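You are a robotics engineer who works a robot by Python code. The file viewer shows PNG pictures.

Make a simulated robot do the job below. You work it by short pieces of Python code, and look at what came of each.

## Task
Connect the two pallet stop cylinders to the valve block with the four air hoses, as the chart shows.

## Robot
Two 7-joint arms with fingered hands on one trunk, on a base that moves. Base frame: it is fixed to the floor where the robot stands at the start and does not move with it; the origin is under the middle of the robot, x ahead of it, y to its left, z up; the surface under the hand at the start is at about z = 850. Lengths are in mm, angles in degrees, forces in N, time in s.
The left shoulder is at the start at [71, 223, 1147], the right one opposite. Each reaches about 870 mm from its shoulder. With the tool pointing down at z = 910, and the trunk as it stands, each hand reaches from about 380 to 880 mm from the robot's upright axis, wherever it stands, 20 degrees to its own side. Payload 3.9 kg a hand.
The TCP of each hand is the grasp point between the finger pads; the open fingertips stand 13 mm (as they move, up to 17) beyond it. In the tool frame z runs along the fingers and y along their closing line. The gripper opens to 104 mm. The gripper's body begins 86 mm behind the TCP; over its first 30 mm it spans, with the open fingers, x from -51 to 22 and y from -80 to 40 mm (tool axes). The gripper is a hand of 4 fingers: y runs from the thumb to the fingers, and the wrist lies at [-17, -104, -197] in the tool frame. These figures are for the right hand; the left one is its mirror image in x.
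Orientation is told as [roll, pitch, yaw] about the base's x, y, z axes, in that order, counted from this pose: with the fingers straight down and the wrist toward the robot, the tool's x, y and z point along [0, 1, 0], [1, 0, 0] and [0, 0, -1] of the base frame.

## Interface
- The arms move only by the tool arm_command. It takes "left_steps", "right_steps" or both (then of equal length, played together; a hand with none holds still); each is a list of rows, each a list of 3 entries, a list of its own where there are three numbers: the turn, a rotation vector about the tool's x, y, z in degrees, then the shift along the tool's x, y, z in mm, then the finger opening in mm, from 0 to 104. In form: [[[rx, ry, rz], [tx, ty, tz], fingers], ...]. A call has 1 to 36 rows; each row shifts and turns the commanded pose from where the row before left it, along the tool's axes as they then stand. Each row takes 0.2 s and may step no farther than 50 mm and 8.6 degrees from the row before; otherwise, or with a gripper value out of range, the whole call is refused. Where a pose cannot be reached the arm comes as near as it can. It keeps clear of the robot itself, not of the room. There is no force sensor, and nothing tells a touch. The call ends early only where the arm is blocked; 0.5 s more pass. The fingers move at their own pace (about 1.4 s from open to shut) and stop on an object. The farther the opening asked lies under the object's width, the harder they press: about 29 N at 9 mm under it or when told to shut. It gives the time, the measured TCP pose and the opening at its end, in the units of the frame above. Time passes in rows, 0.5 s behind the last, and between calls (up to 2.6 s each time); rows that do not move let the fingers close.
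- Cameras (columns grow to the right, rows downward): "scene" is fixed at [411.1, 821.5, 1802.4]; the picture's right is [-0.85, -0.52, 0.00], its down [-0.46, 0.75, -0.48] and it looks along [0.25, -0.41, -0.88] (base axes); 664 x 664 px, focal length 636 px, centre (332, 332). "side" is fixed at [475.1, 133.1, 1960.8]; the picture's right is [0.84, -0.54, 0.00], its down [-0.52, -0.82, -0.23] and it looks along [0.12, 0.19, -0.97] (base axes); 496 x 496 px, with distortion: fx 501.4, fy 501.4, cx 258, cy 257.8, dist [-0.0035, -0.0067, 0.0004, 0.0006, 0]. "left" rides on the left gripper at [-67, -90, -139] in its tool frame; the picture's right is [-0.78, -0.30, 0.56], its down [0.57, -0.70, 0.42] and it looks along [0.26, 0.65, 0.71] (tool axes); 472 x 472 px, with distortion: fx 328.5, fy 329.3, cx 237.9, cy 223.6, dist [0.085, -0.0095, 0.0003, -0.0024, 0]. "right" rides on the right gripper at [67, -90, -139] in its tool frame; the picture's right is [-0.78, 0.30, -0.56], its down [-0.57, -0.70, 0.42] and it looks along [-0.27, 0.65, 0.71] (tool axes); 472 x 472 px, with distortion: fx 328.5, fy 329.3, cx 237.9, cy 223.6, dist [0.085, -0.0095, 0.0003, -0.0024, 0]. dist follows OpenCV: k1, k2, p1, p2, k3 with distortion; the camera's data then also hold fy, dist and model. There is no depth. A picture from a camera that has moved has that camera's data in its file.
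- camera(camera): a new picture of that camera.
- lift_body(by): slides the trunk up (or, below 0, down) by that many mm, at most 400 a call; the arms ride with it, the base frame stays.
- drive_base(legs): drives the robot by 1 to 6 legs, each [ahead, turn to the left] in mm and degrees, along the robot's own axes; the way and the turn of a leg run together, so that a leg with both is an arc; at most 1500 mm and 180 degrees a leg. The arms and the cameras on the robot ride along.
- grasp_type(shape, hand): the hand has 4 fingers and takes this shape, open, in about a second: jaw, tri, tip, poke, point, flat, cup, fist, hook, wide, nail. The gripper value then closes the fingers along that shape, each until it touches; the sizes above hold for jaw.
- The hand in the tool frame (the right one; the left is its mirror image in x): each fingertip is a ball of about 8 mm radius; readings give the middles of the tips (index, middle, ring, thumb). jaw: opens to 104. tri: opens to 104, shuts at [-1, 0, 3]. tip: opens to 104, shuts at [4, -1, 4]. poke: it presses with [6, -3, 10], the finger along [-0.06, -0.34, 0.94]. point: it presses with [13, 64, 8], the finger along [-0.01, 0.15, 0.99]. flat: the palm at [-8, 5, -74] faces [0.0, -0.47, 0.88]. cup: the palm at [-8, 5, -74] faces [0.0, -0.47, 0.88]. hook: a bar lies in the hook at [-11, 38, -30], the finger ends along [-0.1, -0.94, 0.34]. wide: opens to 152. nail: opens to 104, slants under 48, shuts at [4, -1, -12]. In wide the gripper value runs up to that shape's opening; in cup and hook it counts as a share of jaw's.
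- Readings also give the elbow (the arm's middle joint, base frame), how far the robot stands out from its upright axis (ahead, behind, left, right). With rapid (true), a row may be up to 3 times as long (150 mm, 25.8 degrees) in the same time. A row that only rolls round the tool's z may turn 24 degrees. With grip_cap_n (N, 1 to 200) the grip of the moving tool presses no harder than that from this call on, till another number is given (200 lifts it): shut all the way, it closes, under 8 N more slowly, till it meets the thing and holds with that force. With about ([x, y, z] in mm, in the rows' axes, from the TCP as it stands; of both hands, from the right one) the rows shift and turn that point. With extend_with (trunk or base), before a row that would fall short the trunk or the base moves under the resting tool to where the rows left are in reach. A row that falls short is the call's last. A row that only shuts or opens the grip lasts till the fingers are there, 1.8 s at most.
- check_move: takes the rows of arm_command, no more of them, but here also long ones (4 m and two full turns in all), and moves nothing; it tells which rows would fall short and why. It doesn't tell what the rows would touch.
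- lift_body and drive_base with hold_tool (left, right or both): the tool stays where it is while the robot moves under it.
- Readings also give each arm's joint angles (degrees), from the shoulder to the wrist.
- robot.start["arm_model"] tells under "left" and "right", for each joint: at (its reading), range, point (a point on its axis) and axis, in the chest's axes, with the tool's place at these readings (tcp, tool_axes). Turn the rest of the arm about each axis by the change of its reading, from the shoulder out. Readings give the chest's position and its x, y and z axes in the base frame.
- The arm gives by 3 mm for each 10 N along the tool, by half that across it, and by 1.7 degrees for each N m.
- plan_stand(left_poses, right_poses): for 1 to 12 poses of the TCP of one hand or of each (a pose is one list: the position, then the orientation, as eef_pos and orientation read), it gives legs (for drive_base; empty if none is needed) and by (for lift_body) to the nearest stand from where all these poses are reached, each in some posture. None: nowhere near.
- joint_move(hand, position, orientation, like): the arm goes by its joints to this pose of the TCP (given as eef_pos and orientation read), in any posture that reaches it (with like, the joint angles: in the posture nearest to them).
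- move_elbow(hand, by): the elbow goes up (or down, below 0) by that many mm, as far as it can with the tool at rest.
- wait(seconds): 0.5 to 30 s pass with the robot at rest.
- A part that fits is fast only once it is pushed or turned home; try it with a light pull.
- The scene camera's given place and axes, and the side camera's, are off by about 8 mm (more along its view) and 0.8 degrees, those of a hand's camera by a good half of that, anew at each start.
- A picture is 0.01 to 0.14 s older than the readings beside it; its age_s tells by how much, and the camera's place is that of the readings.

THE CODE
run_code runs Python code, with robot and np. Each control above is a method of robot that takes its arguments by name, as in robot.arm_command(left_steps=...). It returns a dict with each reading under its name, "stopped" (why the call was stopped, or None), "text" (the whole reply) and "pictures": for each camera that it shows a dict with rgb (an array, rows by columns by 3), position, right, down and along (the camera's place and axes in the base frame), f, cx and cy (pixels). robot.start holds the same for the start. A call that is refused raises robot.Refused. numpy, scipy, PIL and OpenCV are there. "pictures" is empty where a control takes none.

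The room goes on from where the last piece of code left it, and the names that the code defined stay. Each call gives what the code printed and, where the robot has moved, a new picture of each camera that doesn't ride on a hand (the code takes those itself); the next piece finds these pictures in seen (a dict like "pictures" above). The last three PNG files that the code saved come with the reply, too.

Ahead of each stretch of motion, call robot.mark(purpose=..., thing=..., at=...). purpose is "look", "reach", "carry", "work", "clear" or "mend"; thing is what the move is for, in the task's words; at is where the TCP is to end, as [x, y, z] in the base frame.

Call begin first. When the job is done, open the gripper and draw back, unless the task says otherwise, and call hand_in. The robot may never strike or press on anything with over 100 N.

Request:
begin()

```text
The code runs in /workdir/runs/start0.
time_s: 0.0
left_eef_pos: [382.9, 457.4, 1180.6]
left_orientation: [0.0, -0.1, 0.1]
left_gripper_width: 103.8
left_shape: jaw
left_fingertips: [[-11.3, 58.6, 3.7], [11.6, 60.5, 4.4], [35.7, 59.7, 0.4], [0.1, -60.1, 0.9]]
left_joint angles: [2.6, 70.9, 53.0, 125.0, 85.8, -112.7, 21.3]
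left_elbow: [94.6, 504.0, 1074.3]
right_eef_pos: [530.2, 47.5, 1170.0]
right_orientation: [0.0, 0.0, 0.0]
right_gripper_width: 103.7
right_shape: jaw
right_fingertips: [[12.0, 59.5, 3.1], [-11.1, 60.2, 3.1], [-34.7, 59.4, 0.3], [0.9, -59.9, 0.7]]
right_joint angles: [104.3, 43.5, -60.7, 88.0, -104.7, 95.1, -115.1]
right_elbow: [351.9, -290.6, 1280.3]
trunk travel left (down, up): [-600.0, 340.0]
robot x, y, heading: [-1.2, 0.2, 0.0]
stands out: [609.0, 235.0, 573.0, 361.0]
chest position: [0.6, 0.1, 1147.5]
chest axes: [[1.0, 0.0, -0.0002], [0.0, 1.0, -0.0002], [0.0002, 0.0002, 1.0]]
at 0 s; pictures: scene, side
```

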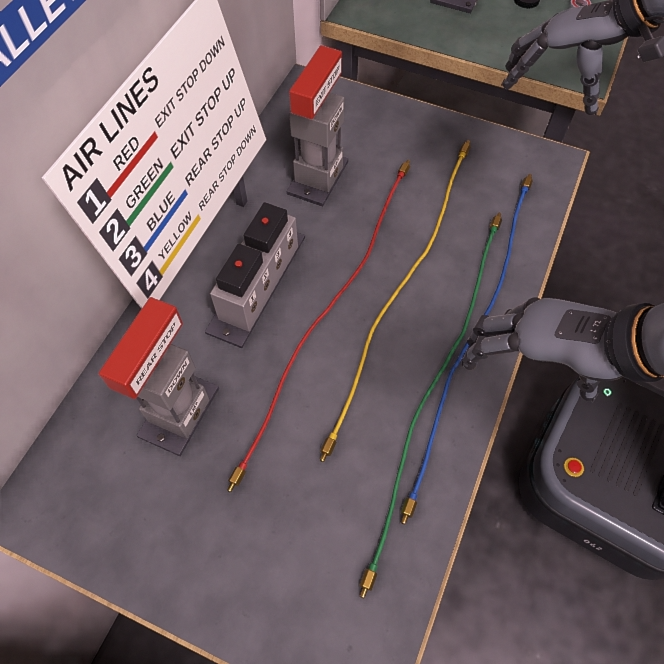

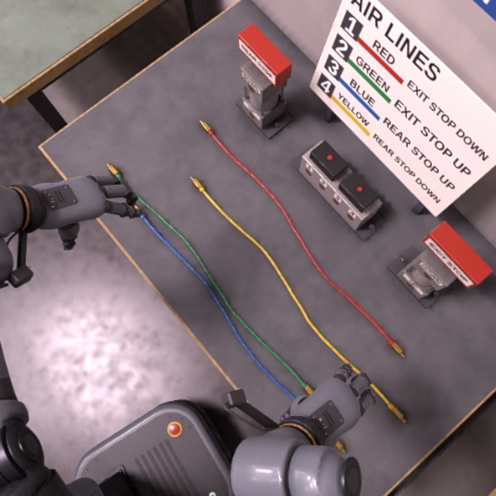

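```python
import numpy as np, cv2, json
from PIL import Image
S=robot.start
print(S.keys())
for k,v in S.items():
    if k not in ('pictures','text'): print(k, v)
for n,p in S['pictures'].items():
    print(n,{k:(v if k!='rgb' else v.shape) for k,v in p.items()})
def crop(p,box,scale,name):
    im=Image.fromarray(p['rgb'] if isinstance(p,dict) else p).crop(box)
    im=im.resize((int(im.width*scale),int(im.height*scale)),Image.BICUBIC); im.save(name)
crop(S['pictures']['scene'],(90,20,370,480),3,'a.png')
crop(S['pictures']['side'],(220,0,496,330),3.5,'b.png')
```

```text
dict_keys(['stopped', 'text', 'time_s', 'left_eef_pos', 'left_orientation', 'left_gripper_width', 'left_shape', 'left_fingertips', 'left_joint angles', 'left_elbow', 'right_eef_pos', 'right_orientation', 'right_gripper_width', 'right_shape', 'right_fingertips', 'right_joint angles', 'right_elbow', 'trunk travel left (down, up)', 'robot x, y, heading', 'stands out', 'chest position', 'chest axes', 'pictures', 'arm_model'])
stopped None
time_s 0.0
left_eef_pos [382.9, 457.4, 1180.6]
left_orientation [0.0, -0.1, 0.1]
left_gripper_width 103.8
left_shape jaw
left_fingertips [[-11.3, 58.6, 3.7], [11.6, 60.5, 4.4], [35.7, 59.7, 0.4], [0.1, -60.1, 0.9]]
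left_joint angles [2.6, 70.9, 53.0, 125.0, 85.8, -112.7, 21.3]
left_elbow [94.6, 504.0, 1074.3]
right_eef_pos [530.2, 47.5, 1170.0]
right_orientation [0.0, 0.0, 0.0]
right_gripper_width 103.7
right_shape jaw
right_fingertips [[12.0, 59.5, 3.1], [-11.1, 60.2, 3.1], [-34.7, 59.4, 0.3], [0.9, -59.9, 0.7]]
right_joint angles [104.3, 43.5, -60.7, 88.0, -104.7, 95.1, -115.1]
right_elbow [351.9, -290.6, 1280.3]
trunk travel left (down, up) [-600.0, 340.0]
robot x, y, heading [-1.2, 0.2, 0.0]
stands out [609.0, 235.0, 573.0, 361.0]
chest position [0.6, 0.1, 1147.5]
chest axes [[1.0, 0.0, -0.0002], [0.0, 1.0, -0.0002], [0.0002, 0.0002, 1.0]]
arm_model {'left': {'at': [2.58, 70.91, 52.96, 125.01, 85.82, -112.73, 21.27], 'range': [[-66.0, 170.0], [-23.0, 147.0], [-147.0, 147.0], [2.0, 144.0], [-164.0, 164.0], [-115.0, 115.0], [-172.0, 172.0]], 'point': [[69.8, 153.4, 0.1], [70.7, 222.9, 0.1], [73.1, 304.8, -28.2], [95.5, 503.6, -71.0], [155.5, 494.5, 24.4], [278.5, 474.3, 229.3], [311.6, 474.3, 185.4]], 'axis': [[0.0, -0.9553, -0.2957], [0.999, -0.0133, 0.0432], [-0.0267, -0.9449, 0.3263], [0.8193, -0.2077, -0.5344], [-0.4538, 0.3348, -0.8258], [-0.2898, -0.9318, -0.2185], [-0.602, 0.0, 0.7985]], 'slides': [False, False, False, False, False, False, False], 'tcp': [382.9, 457.5, 32.8], 'tool_axes': [[0.0001, 1.0, 0.0001], [1.0, -0.0001, 0.0002], [0.0002, 0.0001, -1.0]]}, 'right': {'at': [104.25, 43.48, -60.69, 87.99, -104.73, 95.08, -115.1], 'range': [[-66.0, 170.0], [-23.0, 147.0], [-147.0, 147.0], [2.0, 144.0], [-164.0, 164.0], [-115.0, 115.0], [-172.0, 172.0]], 'point': [[69.8, -153.7, 0.1], [89.7, -215.7, 24.5], [165.1, -246.7, 54.2], [348.5, -291.9, 132.7], [405.1, -205.2, 178.0], [426.4, 30.0, 219.8], [459.5, 30.0, 175.9]], 'axis': [[0.0, -0.9554, 0.2954], [0.2463, -0.2863, -0.9259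], [0.8689, -0.358, 0.3418], [-0.425, -0.1855, 0.886], [0.284, 0.902, 0.3251], [-0.7232, 0.4242, -0.5451], [0.602, 0.0001, -0.7985]], 'slides': [False, False, False, False, False, False, False], 'tcp': [530.9, 46.8, 23.3], 'tool_axes': [[-0.0001, 1.0, 0.0001], [1.0, 0.0001, 0.0002], [0.0002, 0.0001, -1.0]]}}
scene {'position': array([ 411.1,  821.5, 1802.4]), 'right': array([-0.8534, -0.5213,  0.    ]), 'down': array([-0.4586,  0.7507, -0.4756]), 'along': array([ 0.2479, -0.4059, -0.8797]), 'f': 636.4, 'cx': 332.0, 'cy': 332.0, 'age_s': 0.064, 'rgb': (664, 664, 3)}
right {'position': array([ 443.2,  115.1, 1309.6]), 'right': array([ 0.2963, -0.7756,  0.5574]), 'down': array([-0.7009, -0.573 , -0.4247]), 'along': array([ 0.6487, -0.2648, -0.7134]), 'f': 328.5, 'cx': 237.9, 'cy': 223.6, 'fy': 329.3, 'dist': array([ 0.085 , -0.0095,  0.0003, -0.0024,  0.    ]), 'model': 'radial', 'age_s': 0.073, 'rgb': (472, 472, 3)}
left {'position': array([ 292.1,  391.3, 1319.1]), 'right': array([-0.2962, -0.7755, -0.5576]), 'down': array([-0.7004,  0.5733, -0.4253]), 'along': array([ 0.6494,  0.2646, -0.7128]), 'f': 328.5, 'cx': 237.9, 'cy': 223.6, 'fy': 329.3, 'dist': array([ 0.085 , -0.0095,  0.0003, -0.0024,  0.    ]), 'model': 'radial', 'age_s': 0.077, 'rgb': (472, 472, 3)}
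side {'position': array([ 475.1,  133.1, 1960.8]), 'right': array([ 0.8441, -0.5361,  0.    ]), 'down': array([-0.5216, -0.8213, -0.2309]), 'along': array([ 0.1238,  0.1949, -0.973 ]), 'f': 501.4, 'cx': 258.0, 'cy': 257.8, 'fy': 501.4, 'dist': array([-0.0035, -0.0067,  0.0004,  0.0006,  0.    ]), 'model': 'radial', 'age_s': 0.075, 'rgb': (496, 496, 3)}
at 0 s; pictures: a.png, b.png
```

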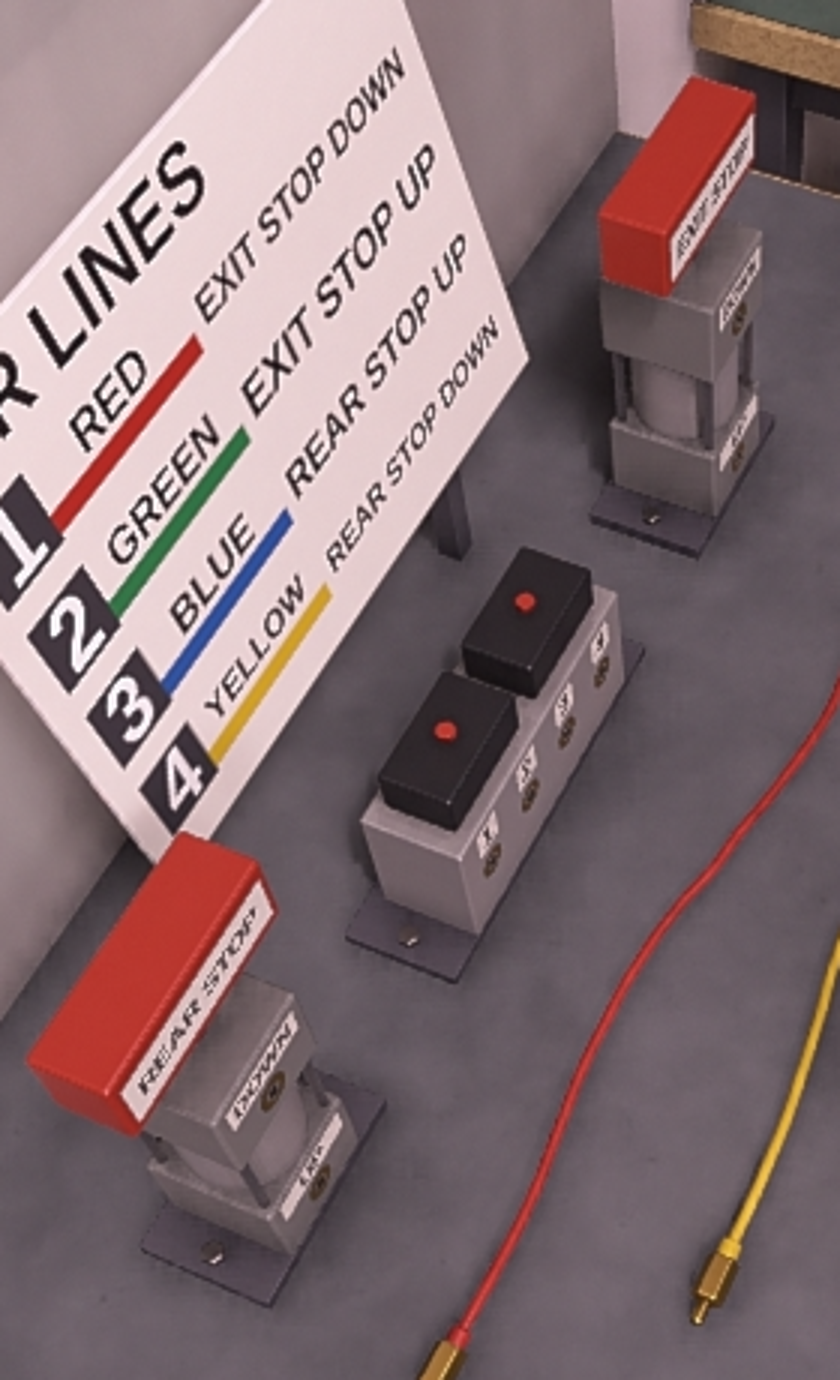

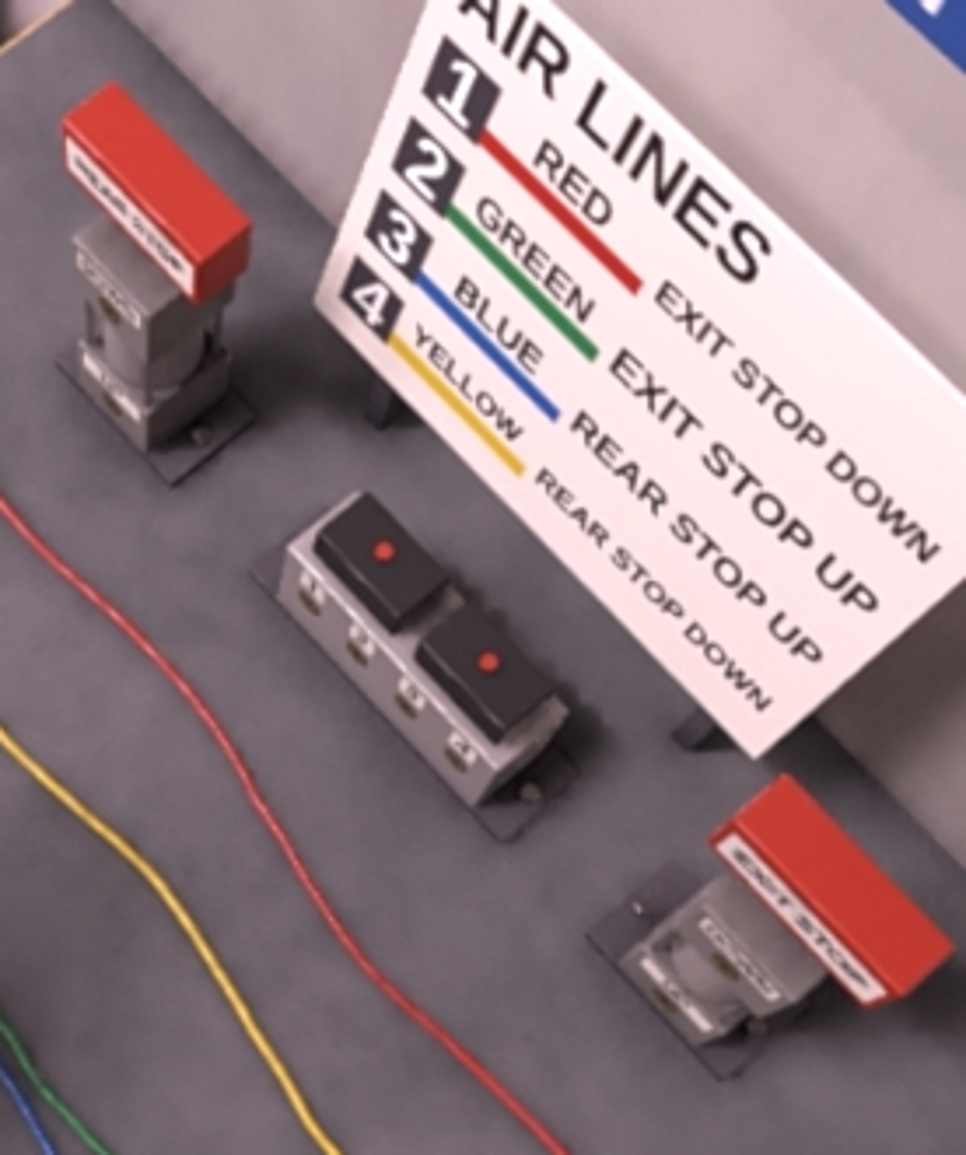

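```python
crop(S['pictures']['left'],(0,0,472,472),2,'a.png')
crop(S['pictures']['right'],(0,0,472,472),2,'b.png')
crop(S['pictures']['scene'],(200,420,450,620),4,'c.png')
```

```text
at 0 s; pictures: a.png, b.png, c.png
```

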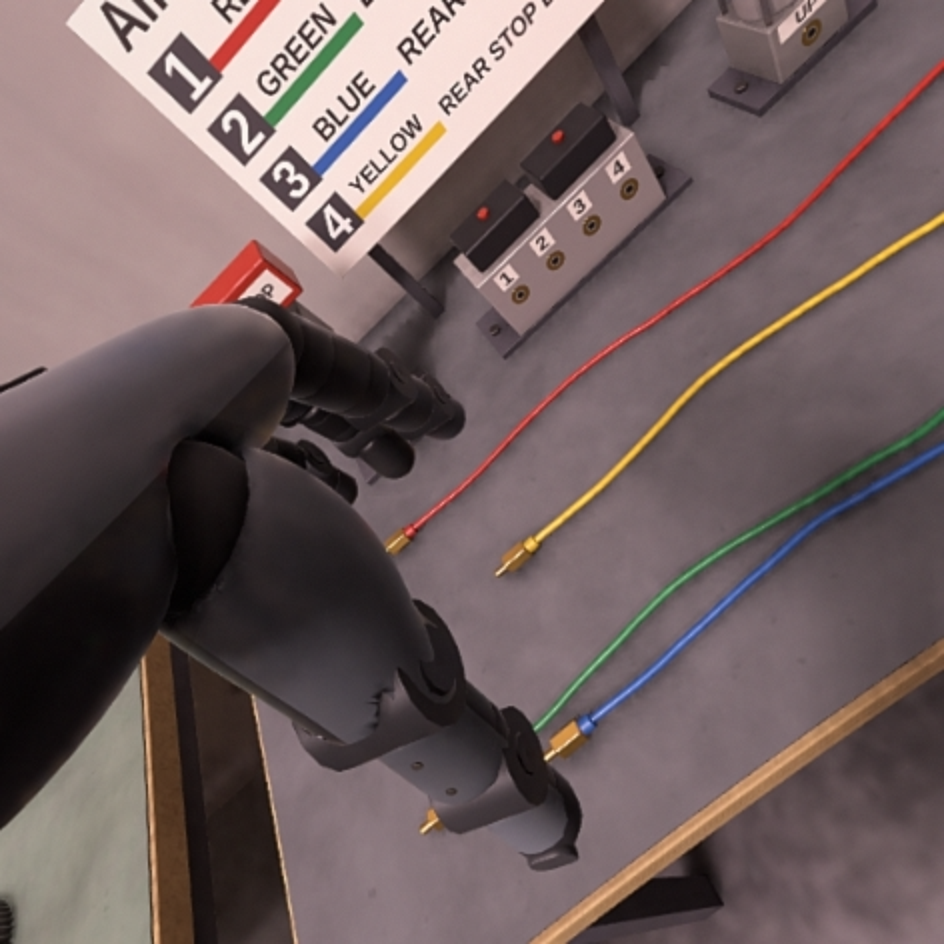

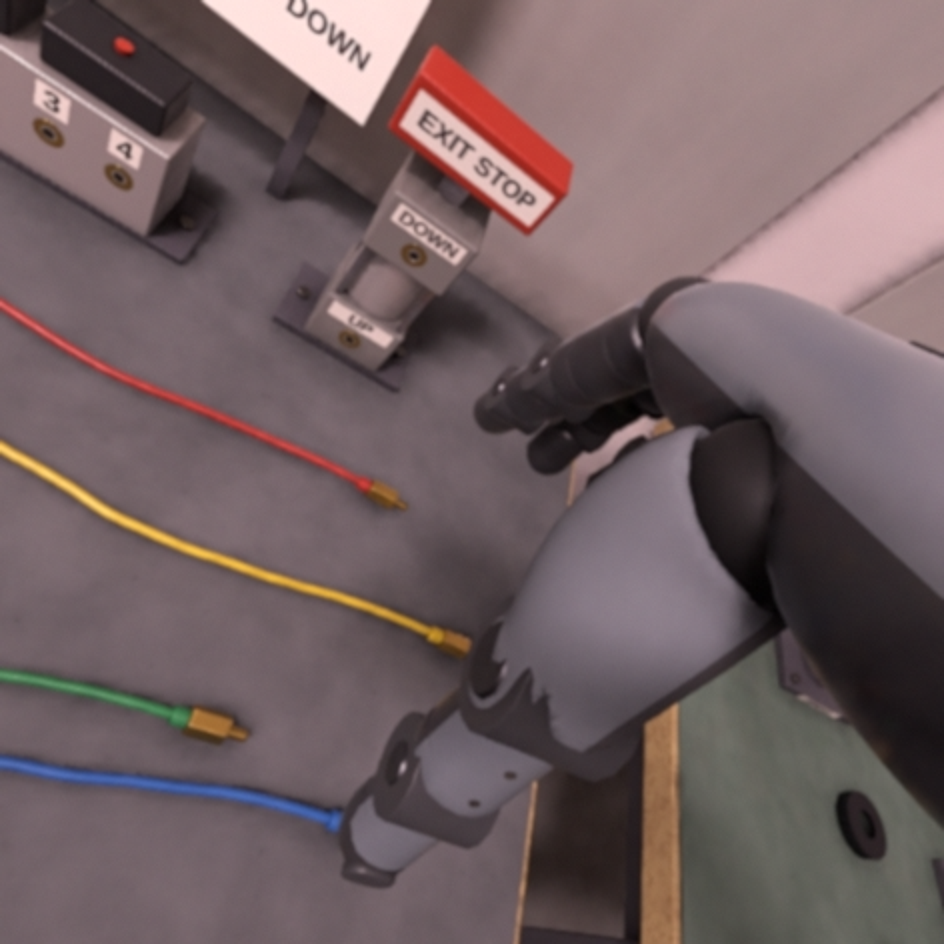

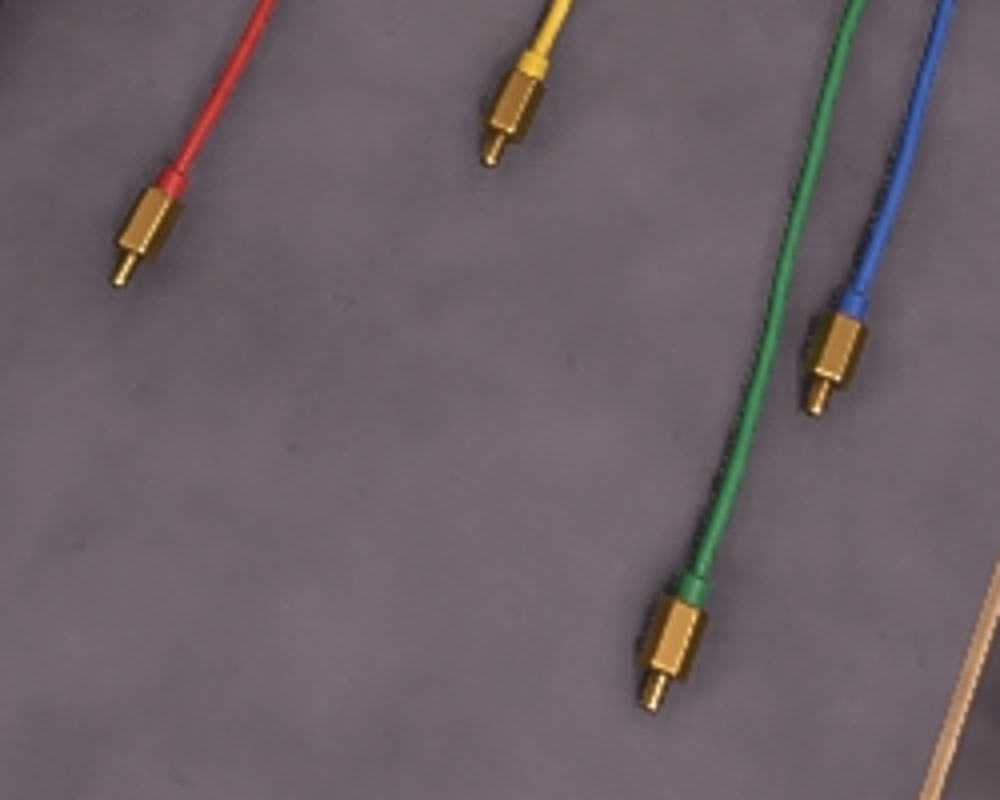

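```python
from scipy.spatial.transform import Rotation as Rot
from scipy.optimize import least_squares
r=robot.camera(camera='scene'); print(r.keys()); print(r['text'])
def snap(cam,n=4):
    ps=[robot.camera(camera=cam)['pictures'][cam] for i in range(n)]
    p=dict(ps[-1]); p['rgb']=np.mean([q['rgb'].astype(float) for q in ps],0).round().astype(np.uint8)
    print(cam,'noise',np.std(ps[0]['rgb'].astype(float)-ps[-1]['rgb']))
    p['cam']=cam
    return p
P0={c:snap(c,4) for c in ['scene','side','left','right']}
for c in P0: print(c,{k:v for k,v in P0[c].items() if k!='rgb'})
```

```text
dict_keys(['stopped', 'text', 'taken', 'pictures'])
taken
scene noise 1.0823713827393717
side noise 1.1537253845182815
left noise 2.3843190903071183
right noise 3.6978326708831486
scene {'position': array([ 411.1,  821.5, 1802.4]), 'right': array([-0.8534, -0.5213,  0.    ]), 'down': array([-0.4586,  0.7507, -0.4756]), 'along': array([ 0.2479, -0.4059, -0.8797]), 'f': 636.4, 'cx': 332.0, 'cy': 332.0, 'age_s': 0.064, 'cam': 'scene'}
side {'position': array([ 475.1,  133.1, 1960.8]), 'right': array([ 0.8441, -0.5361,  0.    ]), 'down': array([-0.5216, -0.8213, -0.2309]), 'along': array([ 0.1238,  0.1949, -0.973 ]), 'f': 501.4, 'cx': 258.0, 'cy': 257.8, 'fy': 501.4, 'dist': array([-0.0035, -0.0067,  0.0004,  0.0006,  0.    ]), 'model': 'radial', 'age_s': 0.075, 'cam': 'side'}
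left {'position': array([ 292.1,  391.3, 1319.1]), 'right': array([-0.2962, -0.7755, -0.5576]), 'down': array([-0.7004,  0.5733, -0.4253]), 'along': array([ 0.6494,  0.2646, -0.7128]), 'f': 328.5, 'cx': 237.9, 'cy': 223.6, 'fy': 329.3, 'dist': array([ 0.085 , -0.0095,  0.0003, -0.0024,  0.    ]), 'model': 'radial', 'age_s': 0.077, 'cam': 'left'}
right {'position': array([ 443.2,  115.1, 1309.6]), 'right': array([ 0.2963, -0.7756,  0.5574]), 'down': array([-0.7009, -0.573 , -0.4247]), 'along': array([ 0.6487, -0.2648, -0.7134]), 'f': 328.5, 'cx': 237.9, 'cy': 223.6, 'fy': 329.3, 'dist': array([ 0.085 , -0.0095,  0.0003, -0.0024,  0.    ]), 'model': 'radial', 'age_s': 0.073, 'cam': 'right'}
at 0 s; pictures: none, as the robot has not moved
```

```python
from PIL import ImageDraw
def zoom(p,box,scale,name=None,step=10,marks=None,gamma=1.0):
    rgb=p['rgb'] if isinstance(p,dict) else p
    if gamma!=1.0: rgb=(255*(rgb/255.)**gamma).astype(np.uint8)
    box=tuple(int(b) for b in box)
    im=Image.fromarray(rgb).crop(box)
    im=im.resize((int(im.width*scale),int(im.height*scale)),Image.BICUBIC)
    d=ImageDraw.Draw(im)
    x0,y0,x1,y1=box
    # pixel-centre convention: integer coordinate = centre of the pixel
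    for x in range((x0//step+1)*step,x1,step):
        X=(x-x0+.5)*scale; d.line([(X,0),(X,8)],fill=(255,255,0)); d.text((X+2,8),str(x),fill=(255,255,0))
    for y in range((y0//step+1)*step,y1,step):
        Y=(y-y0+.5)*scale; d.line([(0,Y),(8,Y)],fill=(255,255,0)); d.text((10,Y-5),str(y),fill=(255,255,0))
    if marks is not None:
        for m in marks:
            X=(m[0]-x0+.5)*scale;Y=(m[1]-y0+.5)*scale
            d.line([(X-4,Y),(X+4,Y)],fill=(0,255,255)); d.line([(X,Y-4),(X,Y+4)],fill=(0,255,255))
    if name: im.save(name)
    return im
zoom(P0['scene'],(200,190,310,350),8,'a.png',gamma=.8)
zoom(P0['side'],(285,130,395,245),8,'b.png',gamma=.8)
zoom(P0['left'],(215,40,355,190),8,'c.png',gamma=.8)
```

```text
at 0 s; pictures: a.png, b.png, c.png
```

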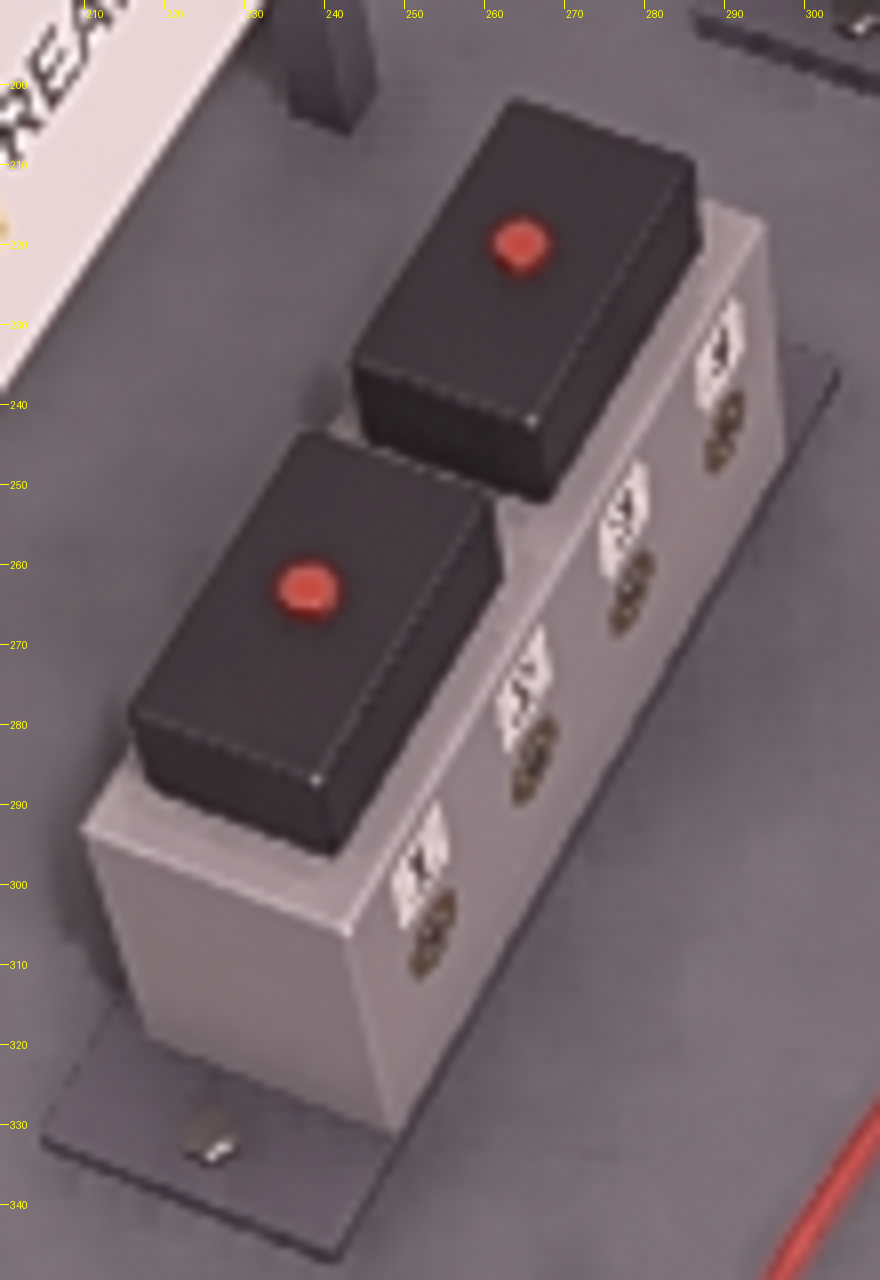

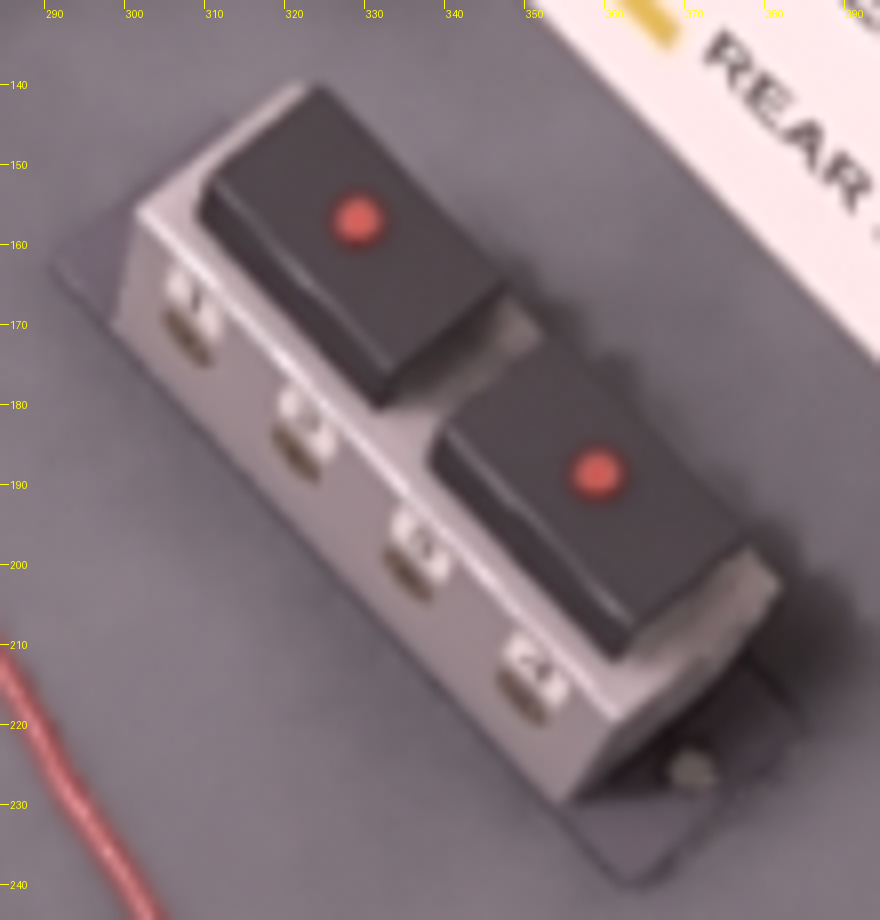

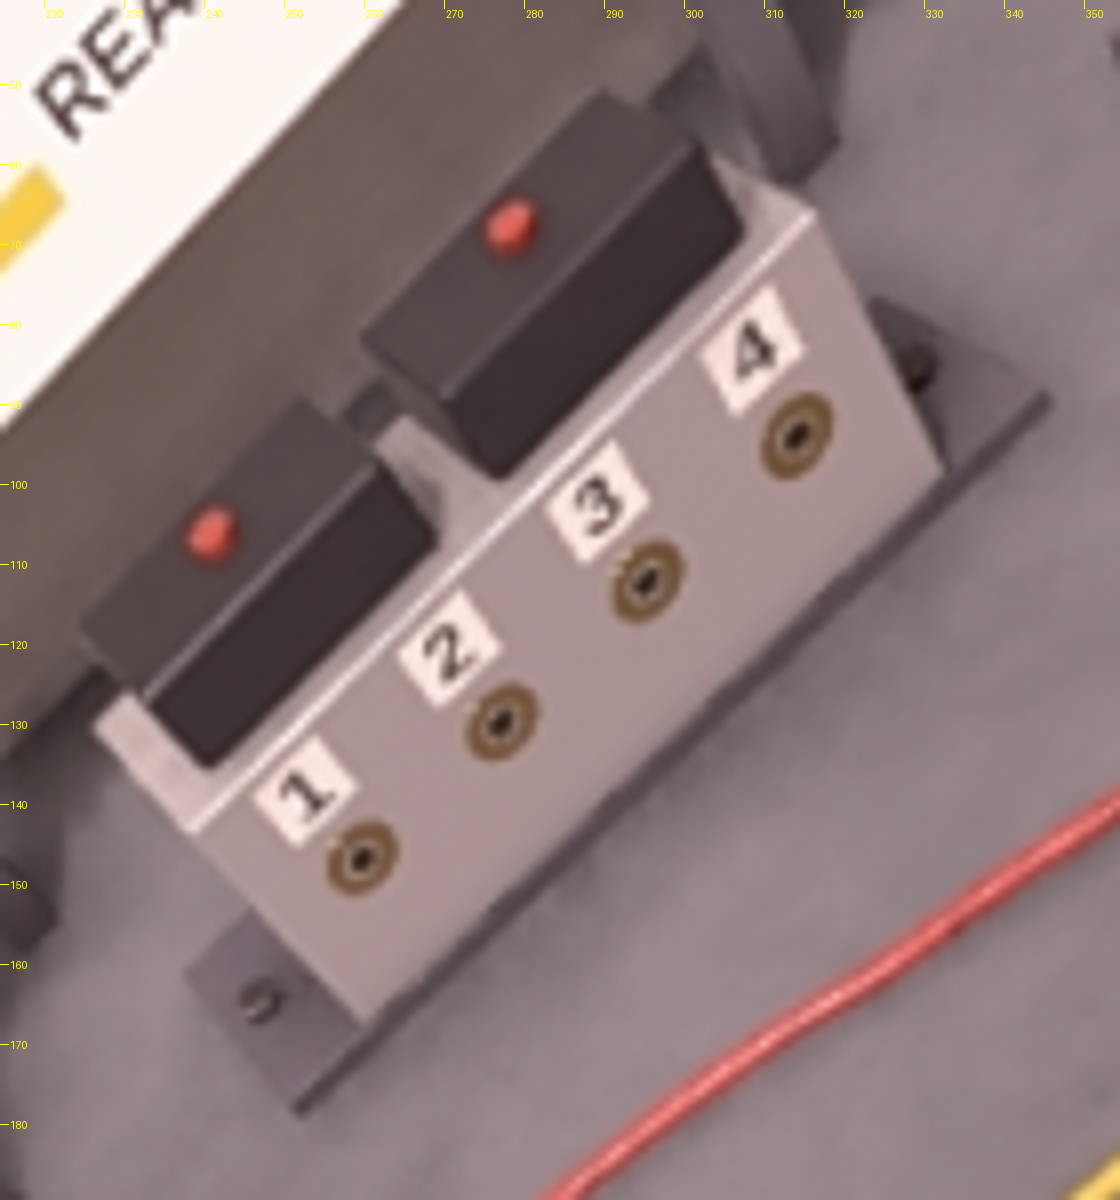

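```python
zoom(P0['scene'],(95,290,225,460),7,'a.png',gamma=.8)
zoom(P0['scene'],(275,40,365,215),7,'b.png',gamma=.8)
zoom(P0['right'],(0,0,300,210),4.5,'c.png',gamma=.8)
```

```text
at 0 s; pictures: a.png, b.png, c.png
```

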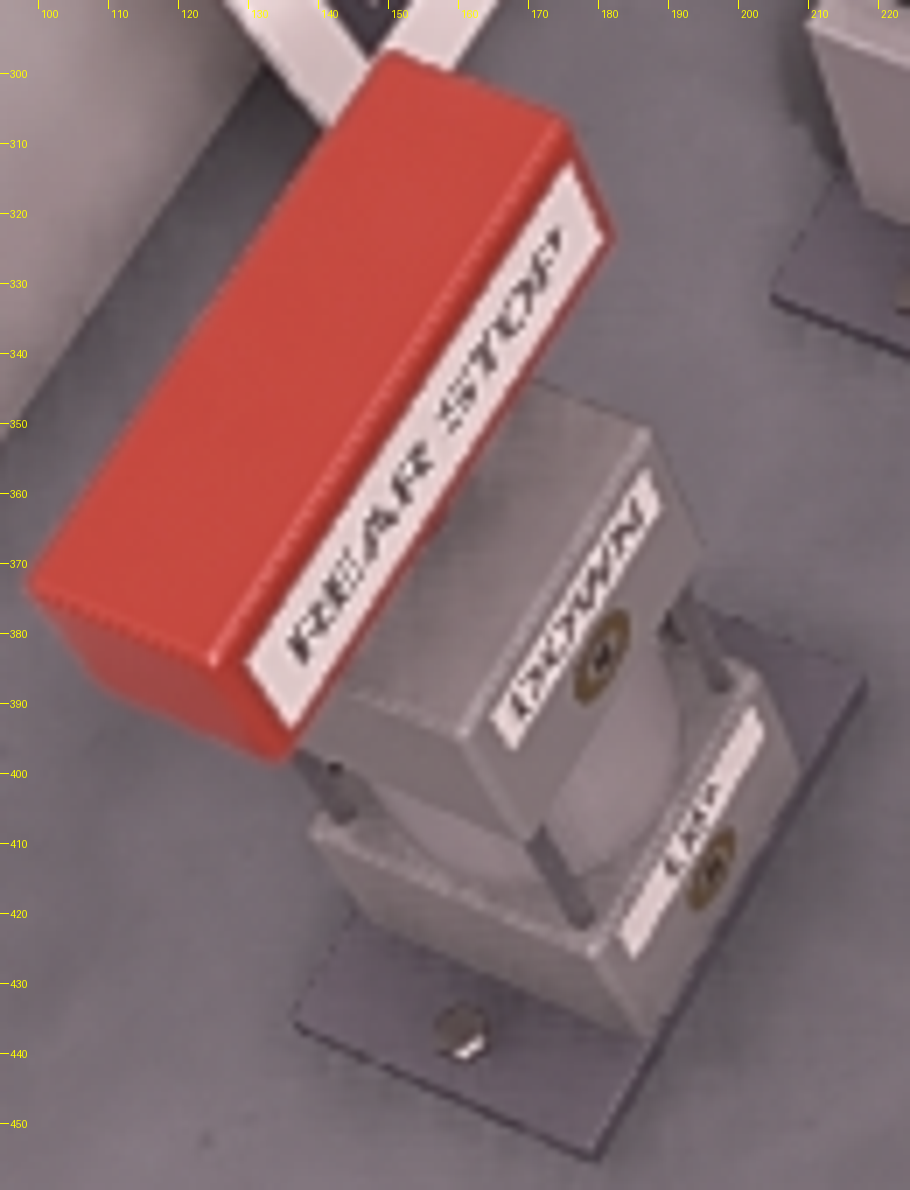

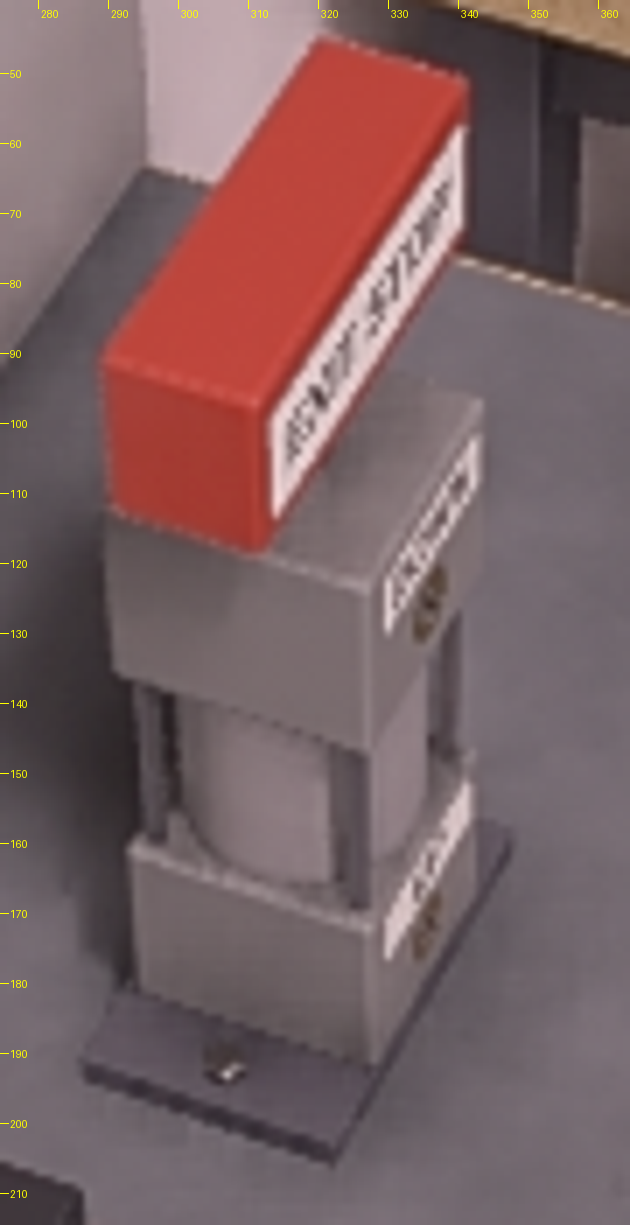

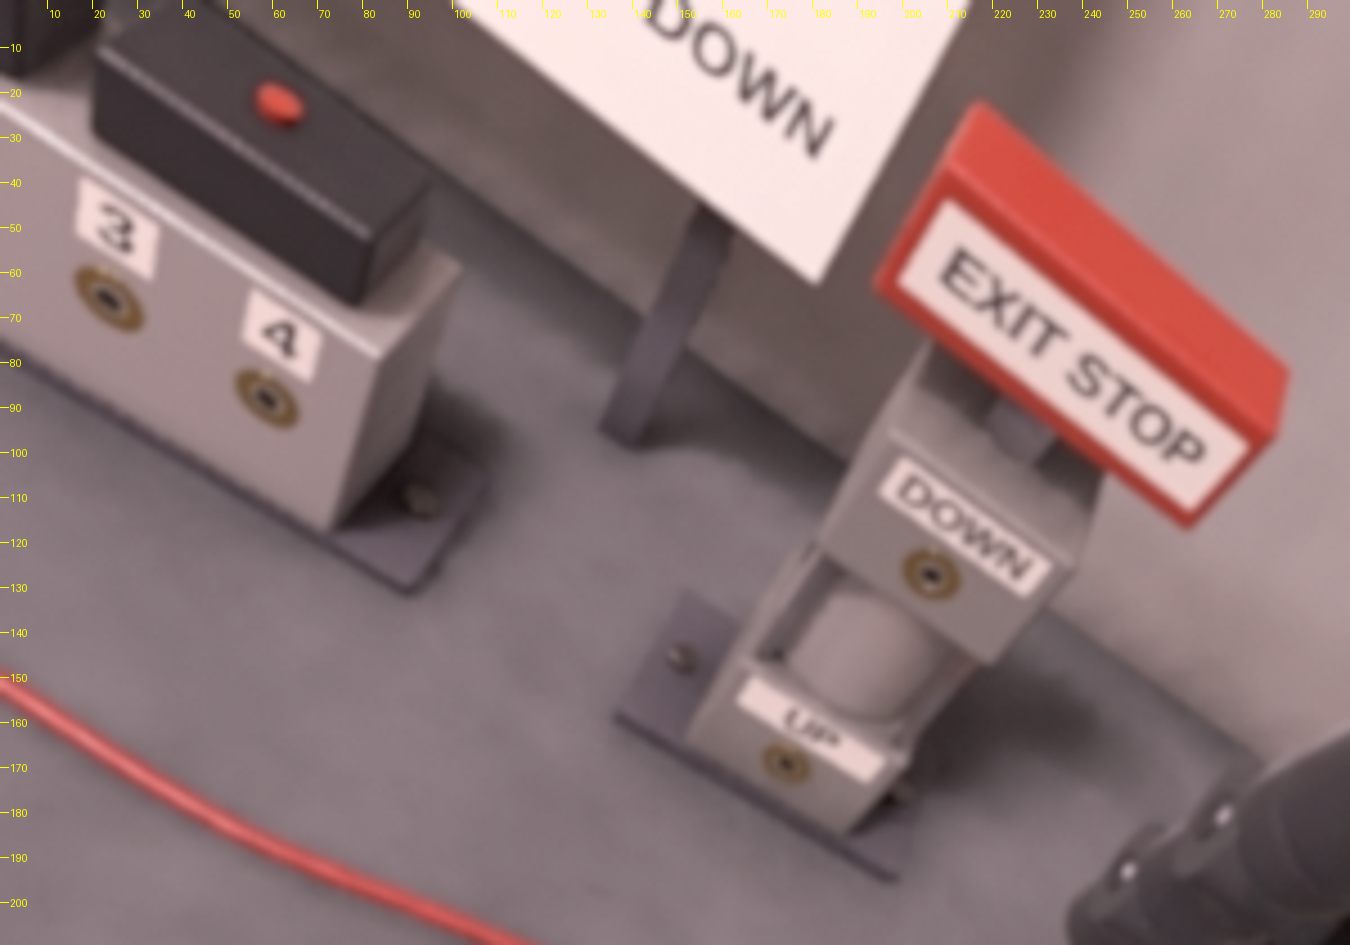

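```python
zoom(P0['side'],(225,15,305,145),8,'a.png',gamma=.8)
zoom(P0['side'],(380,210,496,320),8,'b.png',gamma=.8)
zoom(P0['left'],(340,0,460,70),8,'c.png',gamma=.8)
```

```text
at 0 s; pictures: a.png, b.png, c.png
```

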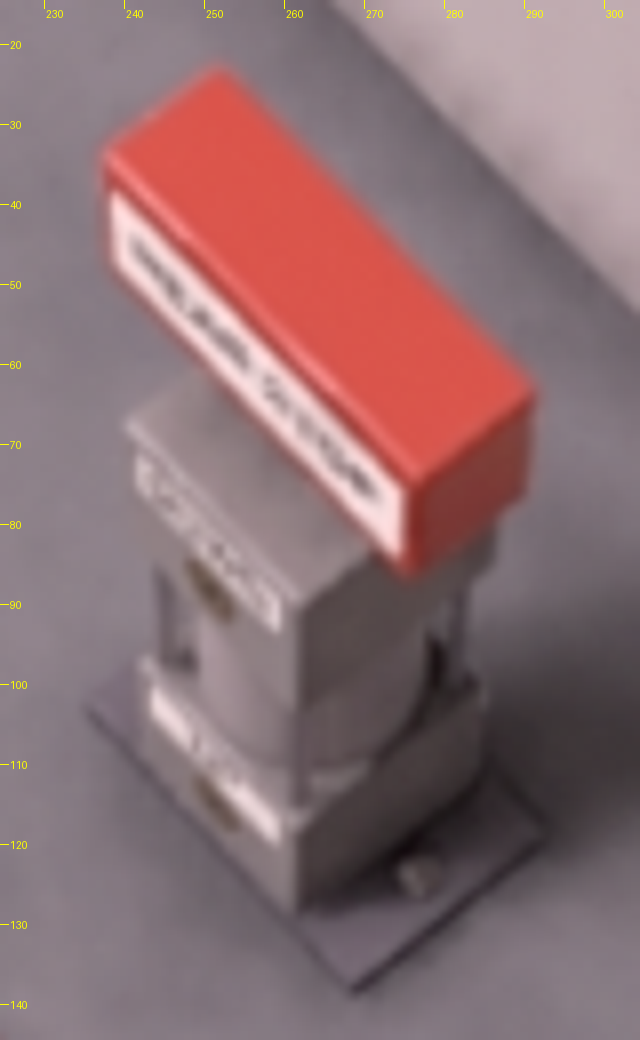

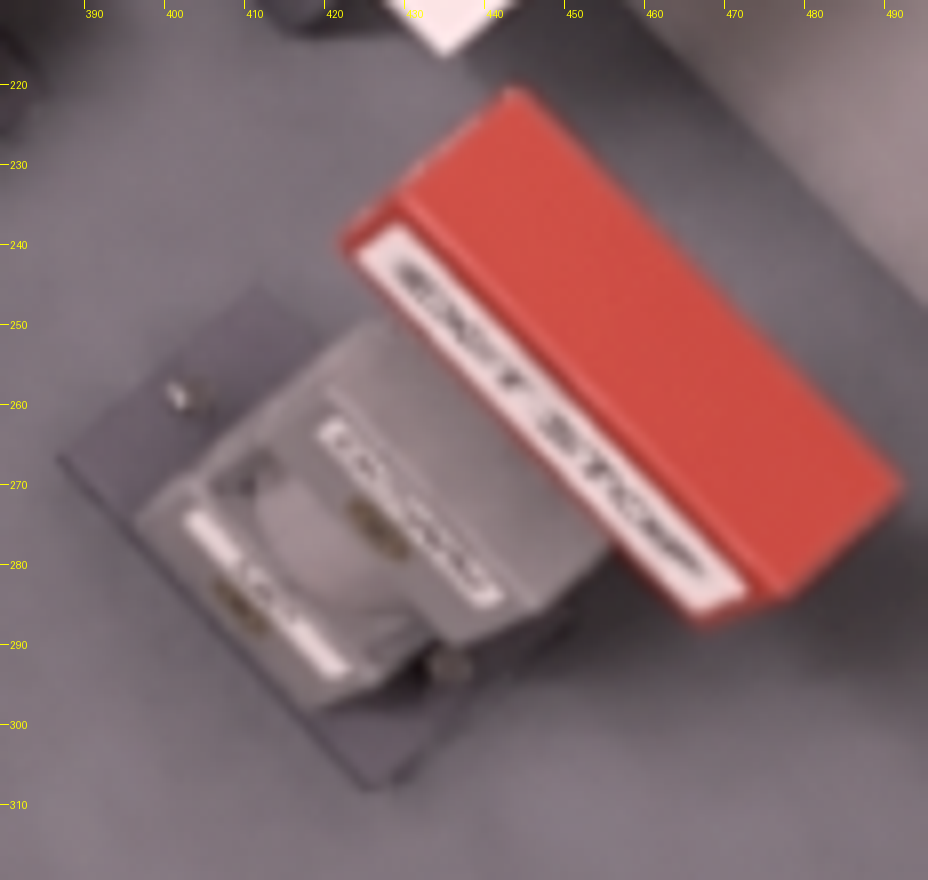

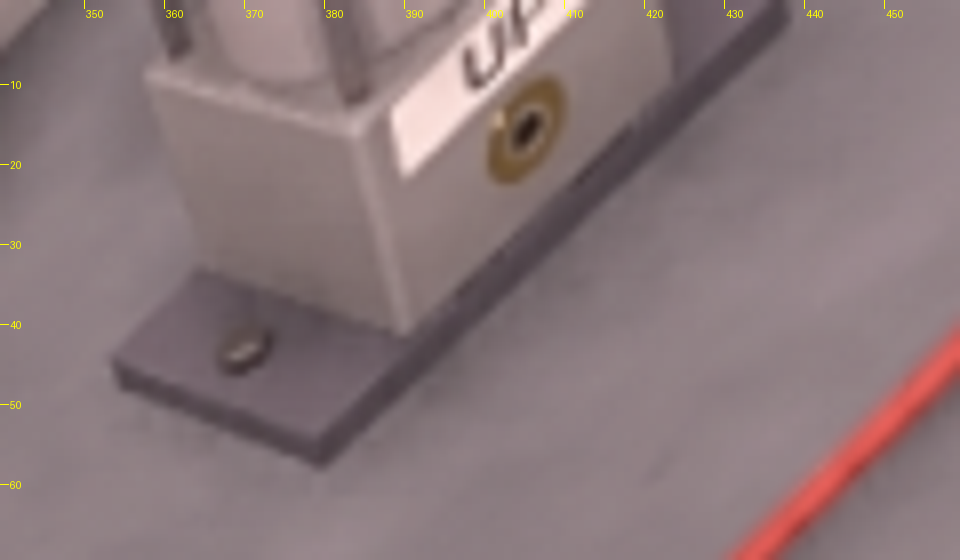

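```python
def mosaic(items,name,half=20,scale=8,cols=4,gamma=.8,step=10):
    ims=[]
    for it in items:
        p,c,label=it[:3]; marks=it[3] if len(it)>3 else None
        cx,cy=int(round(c[0])),int(round(c[1]))
        im=zoom(p,(cx-half,cy-half,cx+half,cy+half),scale,None,step,marks,gamma)
        ImageDraw.Draw(im).text((im.width-90,im.height-14),label,fill=(255,255,255))
        ims.append(im)
    w,h=ims[0].size; rows=(len(ims)+cols-1)//cols
    M=Image.new('RGB',(w*min(cols,len(ims)),h*rows))
    for i,im in enumerate(ims): M.paste(im,((i%cols)*w,(i//cols)*h))
    M.save(name)
sc,sd,lf,rt=[P0[c] for c in ['scene','side','left','right']]
mosaic([(sc,(236,477),'redL'),(sc,(329,447),'yelL'),(sc,(368,581),'grnL'),(sc,(409,510),'bluL'),(sc,(404,170),'redR'),(sc,(464,150),'yelR'),(sc,(496,222),'grnR'),(sc,(527,183),'bluR')],'a.png')
mosaic([(sd,(207,128),'redL'),(sd,(198,185),'yelL'),(sd,(114,170),'grnL'),(sd,(138,212),'bluL'),(sd,(398,349),'redR'),(sd,(397,412),'yelR'),(sd,(309,390),'grnR'),(sd,(340,445),'bluR')],'b.png')
mosaic([(lf,(198,270),'redL'),(lf,(258,278),'yelL'),(lf,(218,408),'grnL'),(lf,(285,370),'bluL'),(rt,(192,247),'redR'),(rt,(226,321),'yelR'),(rt,(105,362),'grnR'),(rt,(170,410),'bluR')],'c.png')
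```

```text
at 0 s; pictures: a.png, b.png, c.png
```

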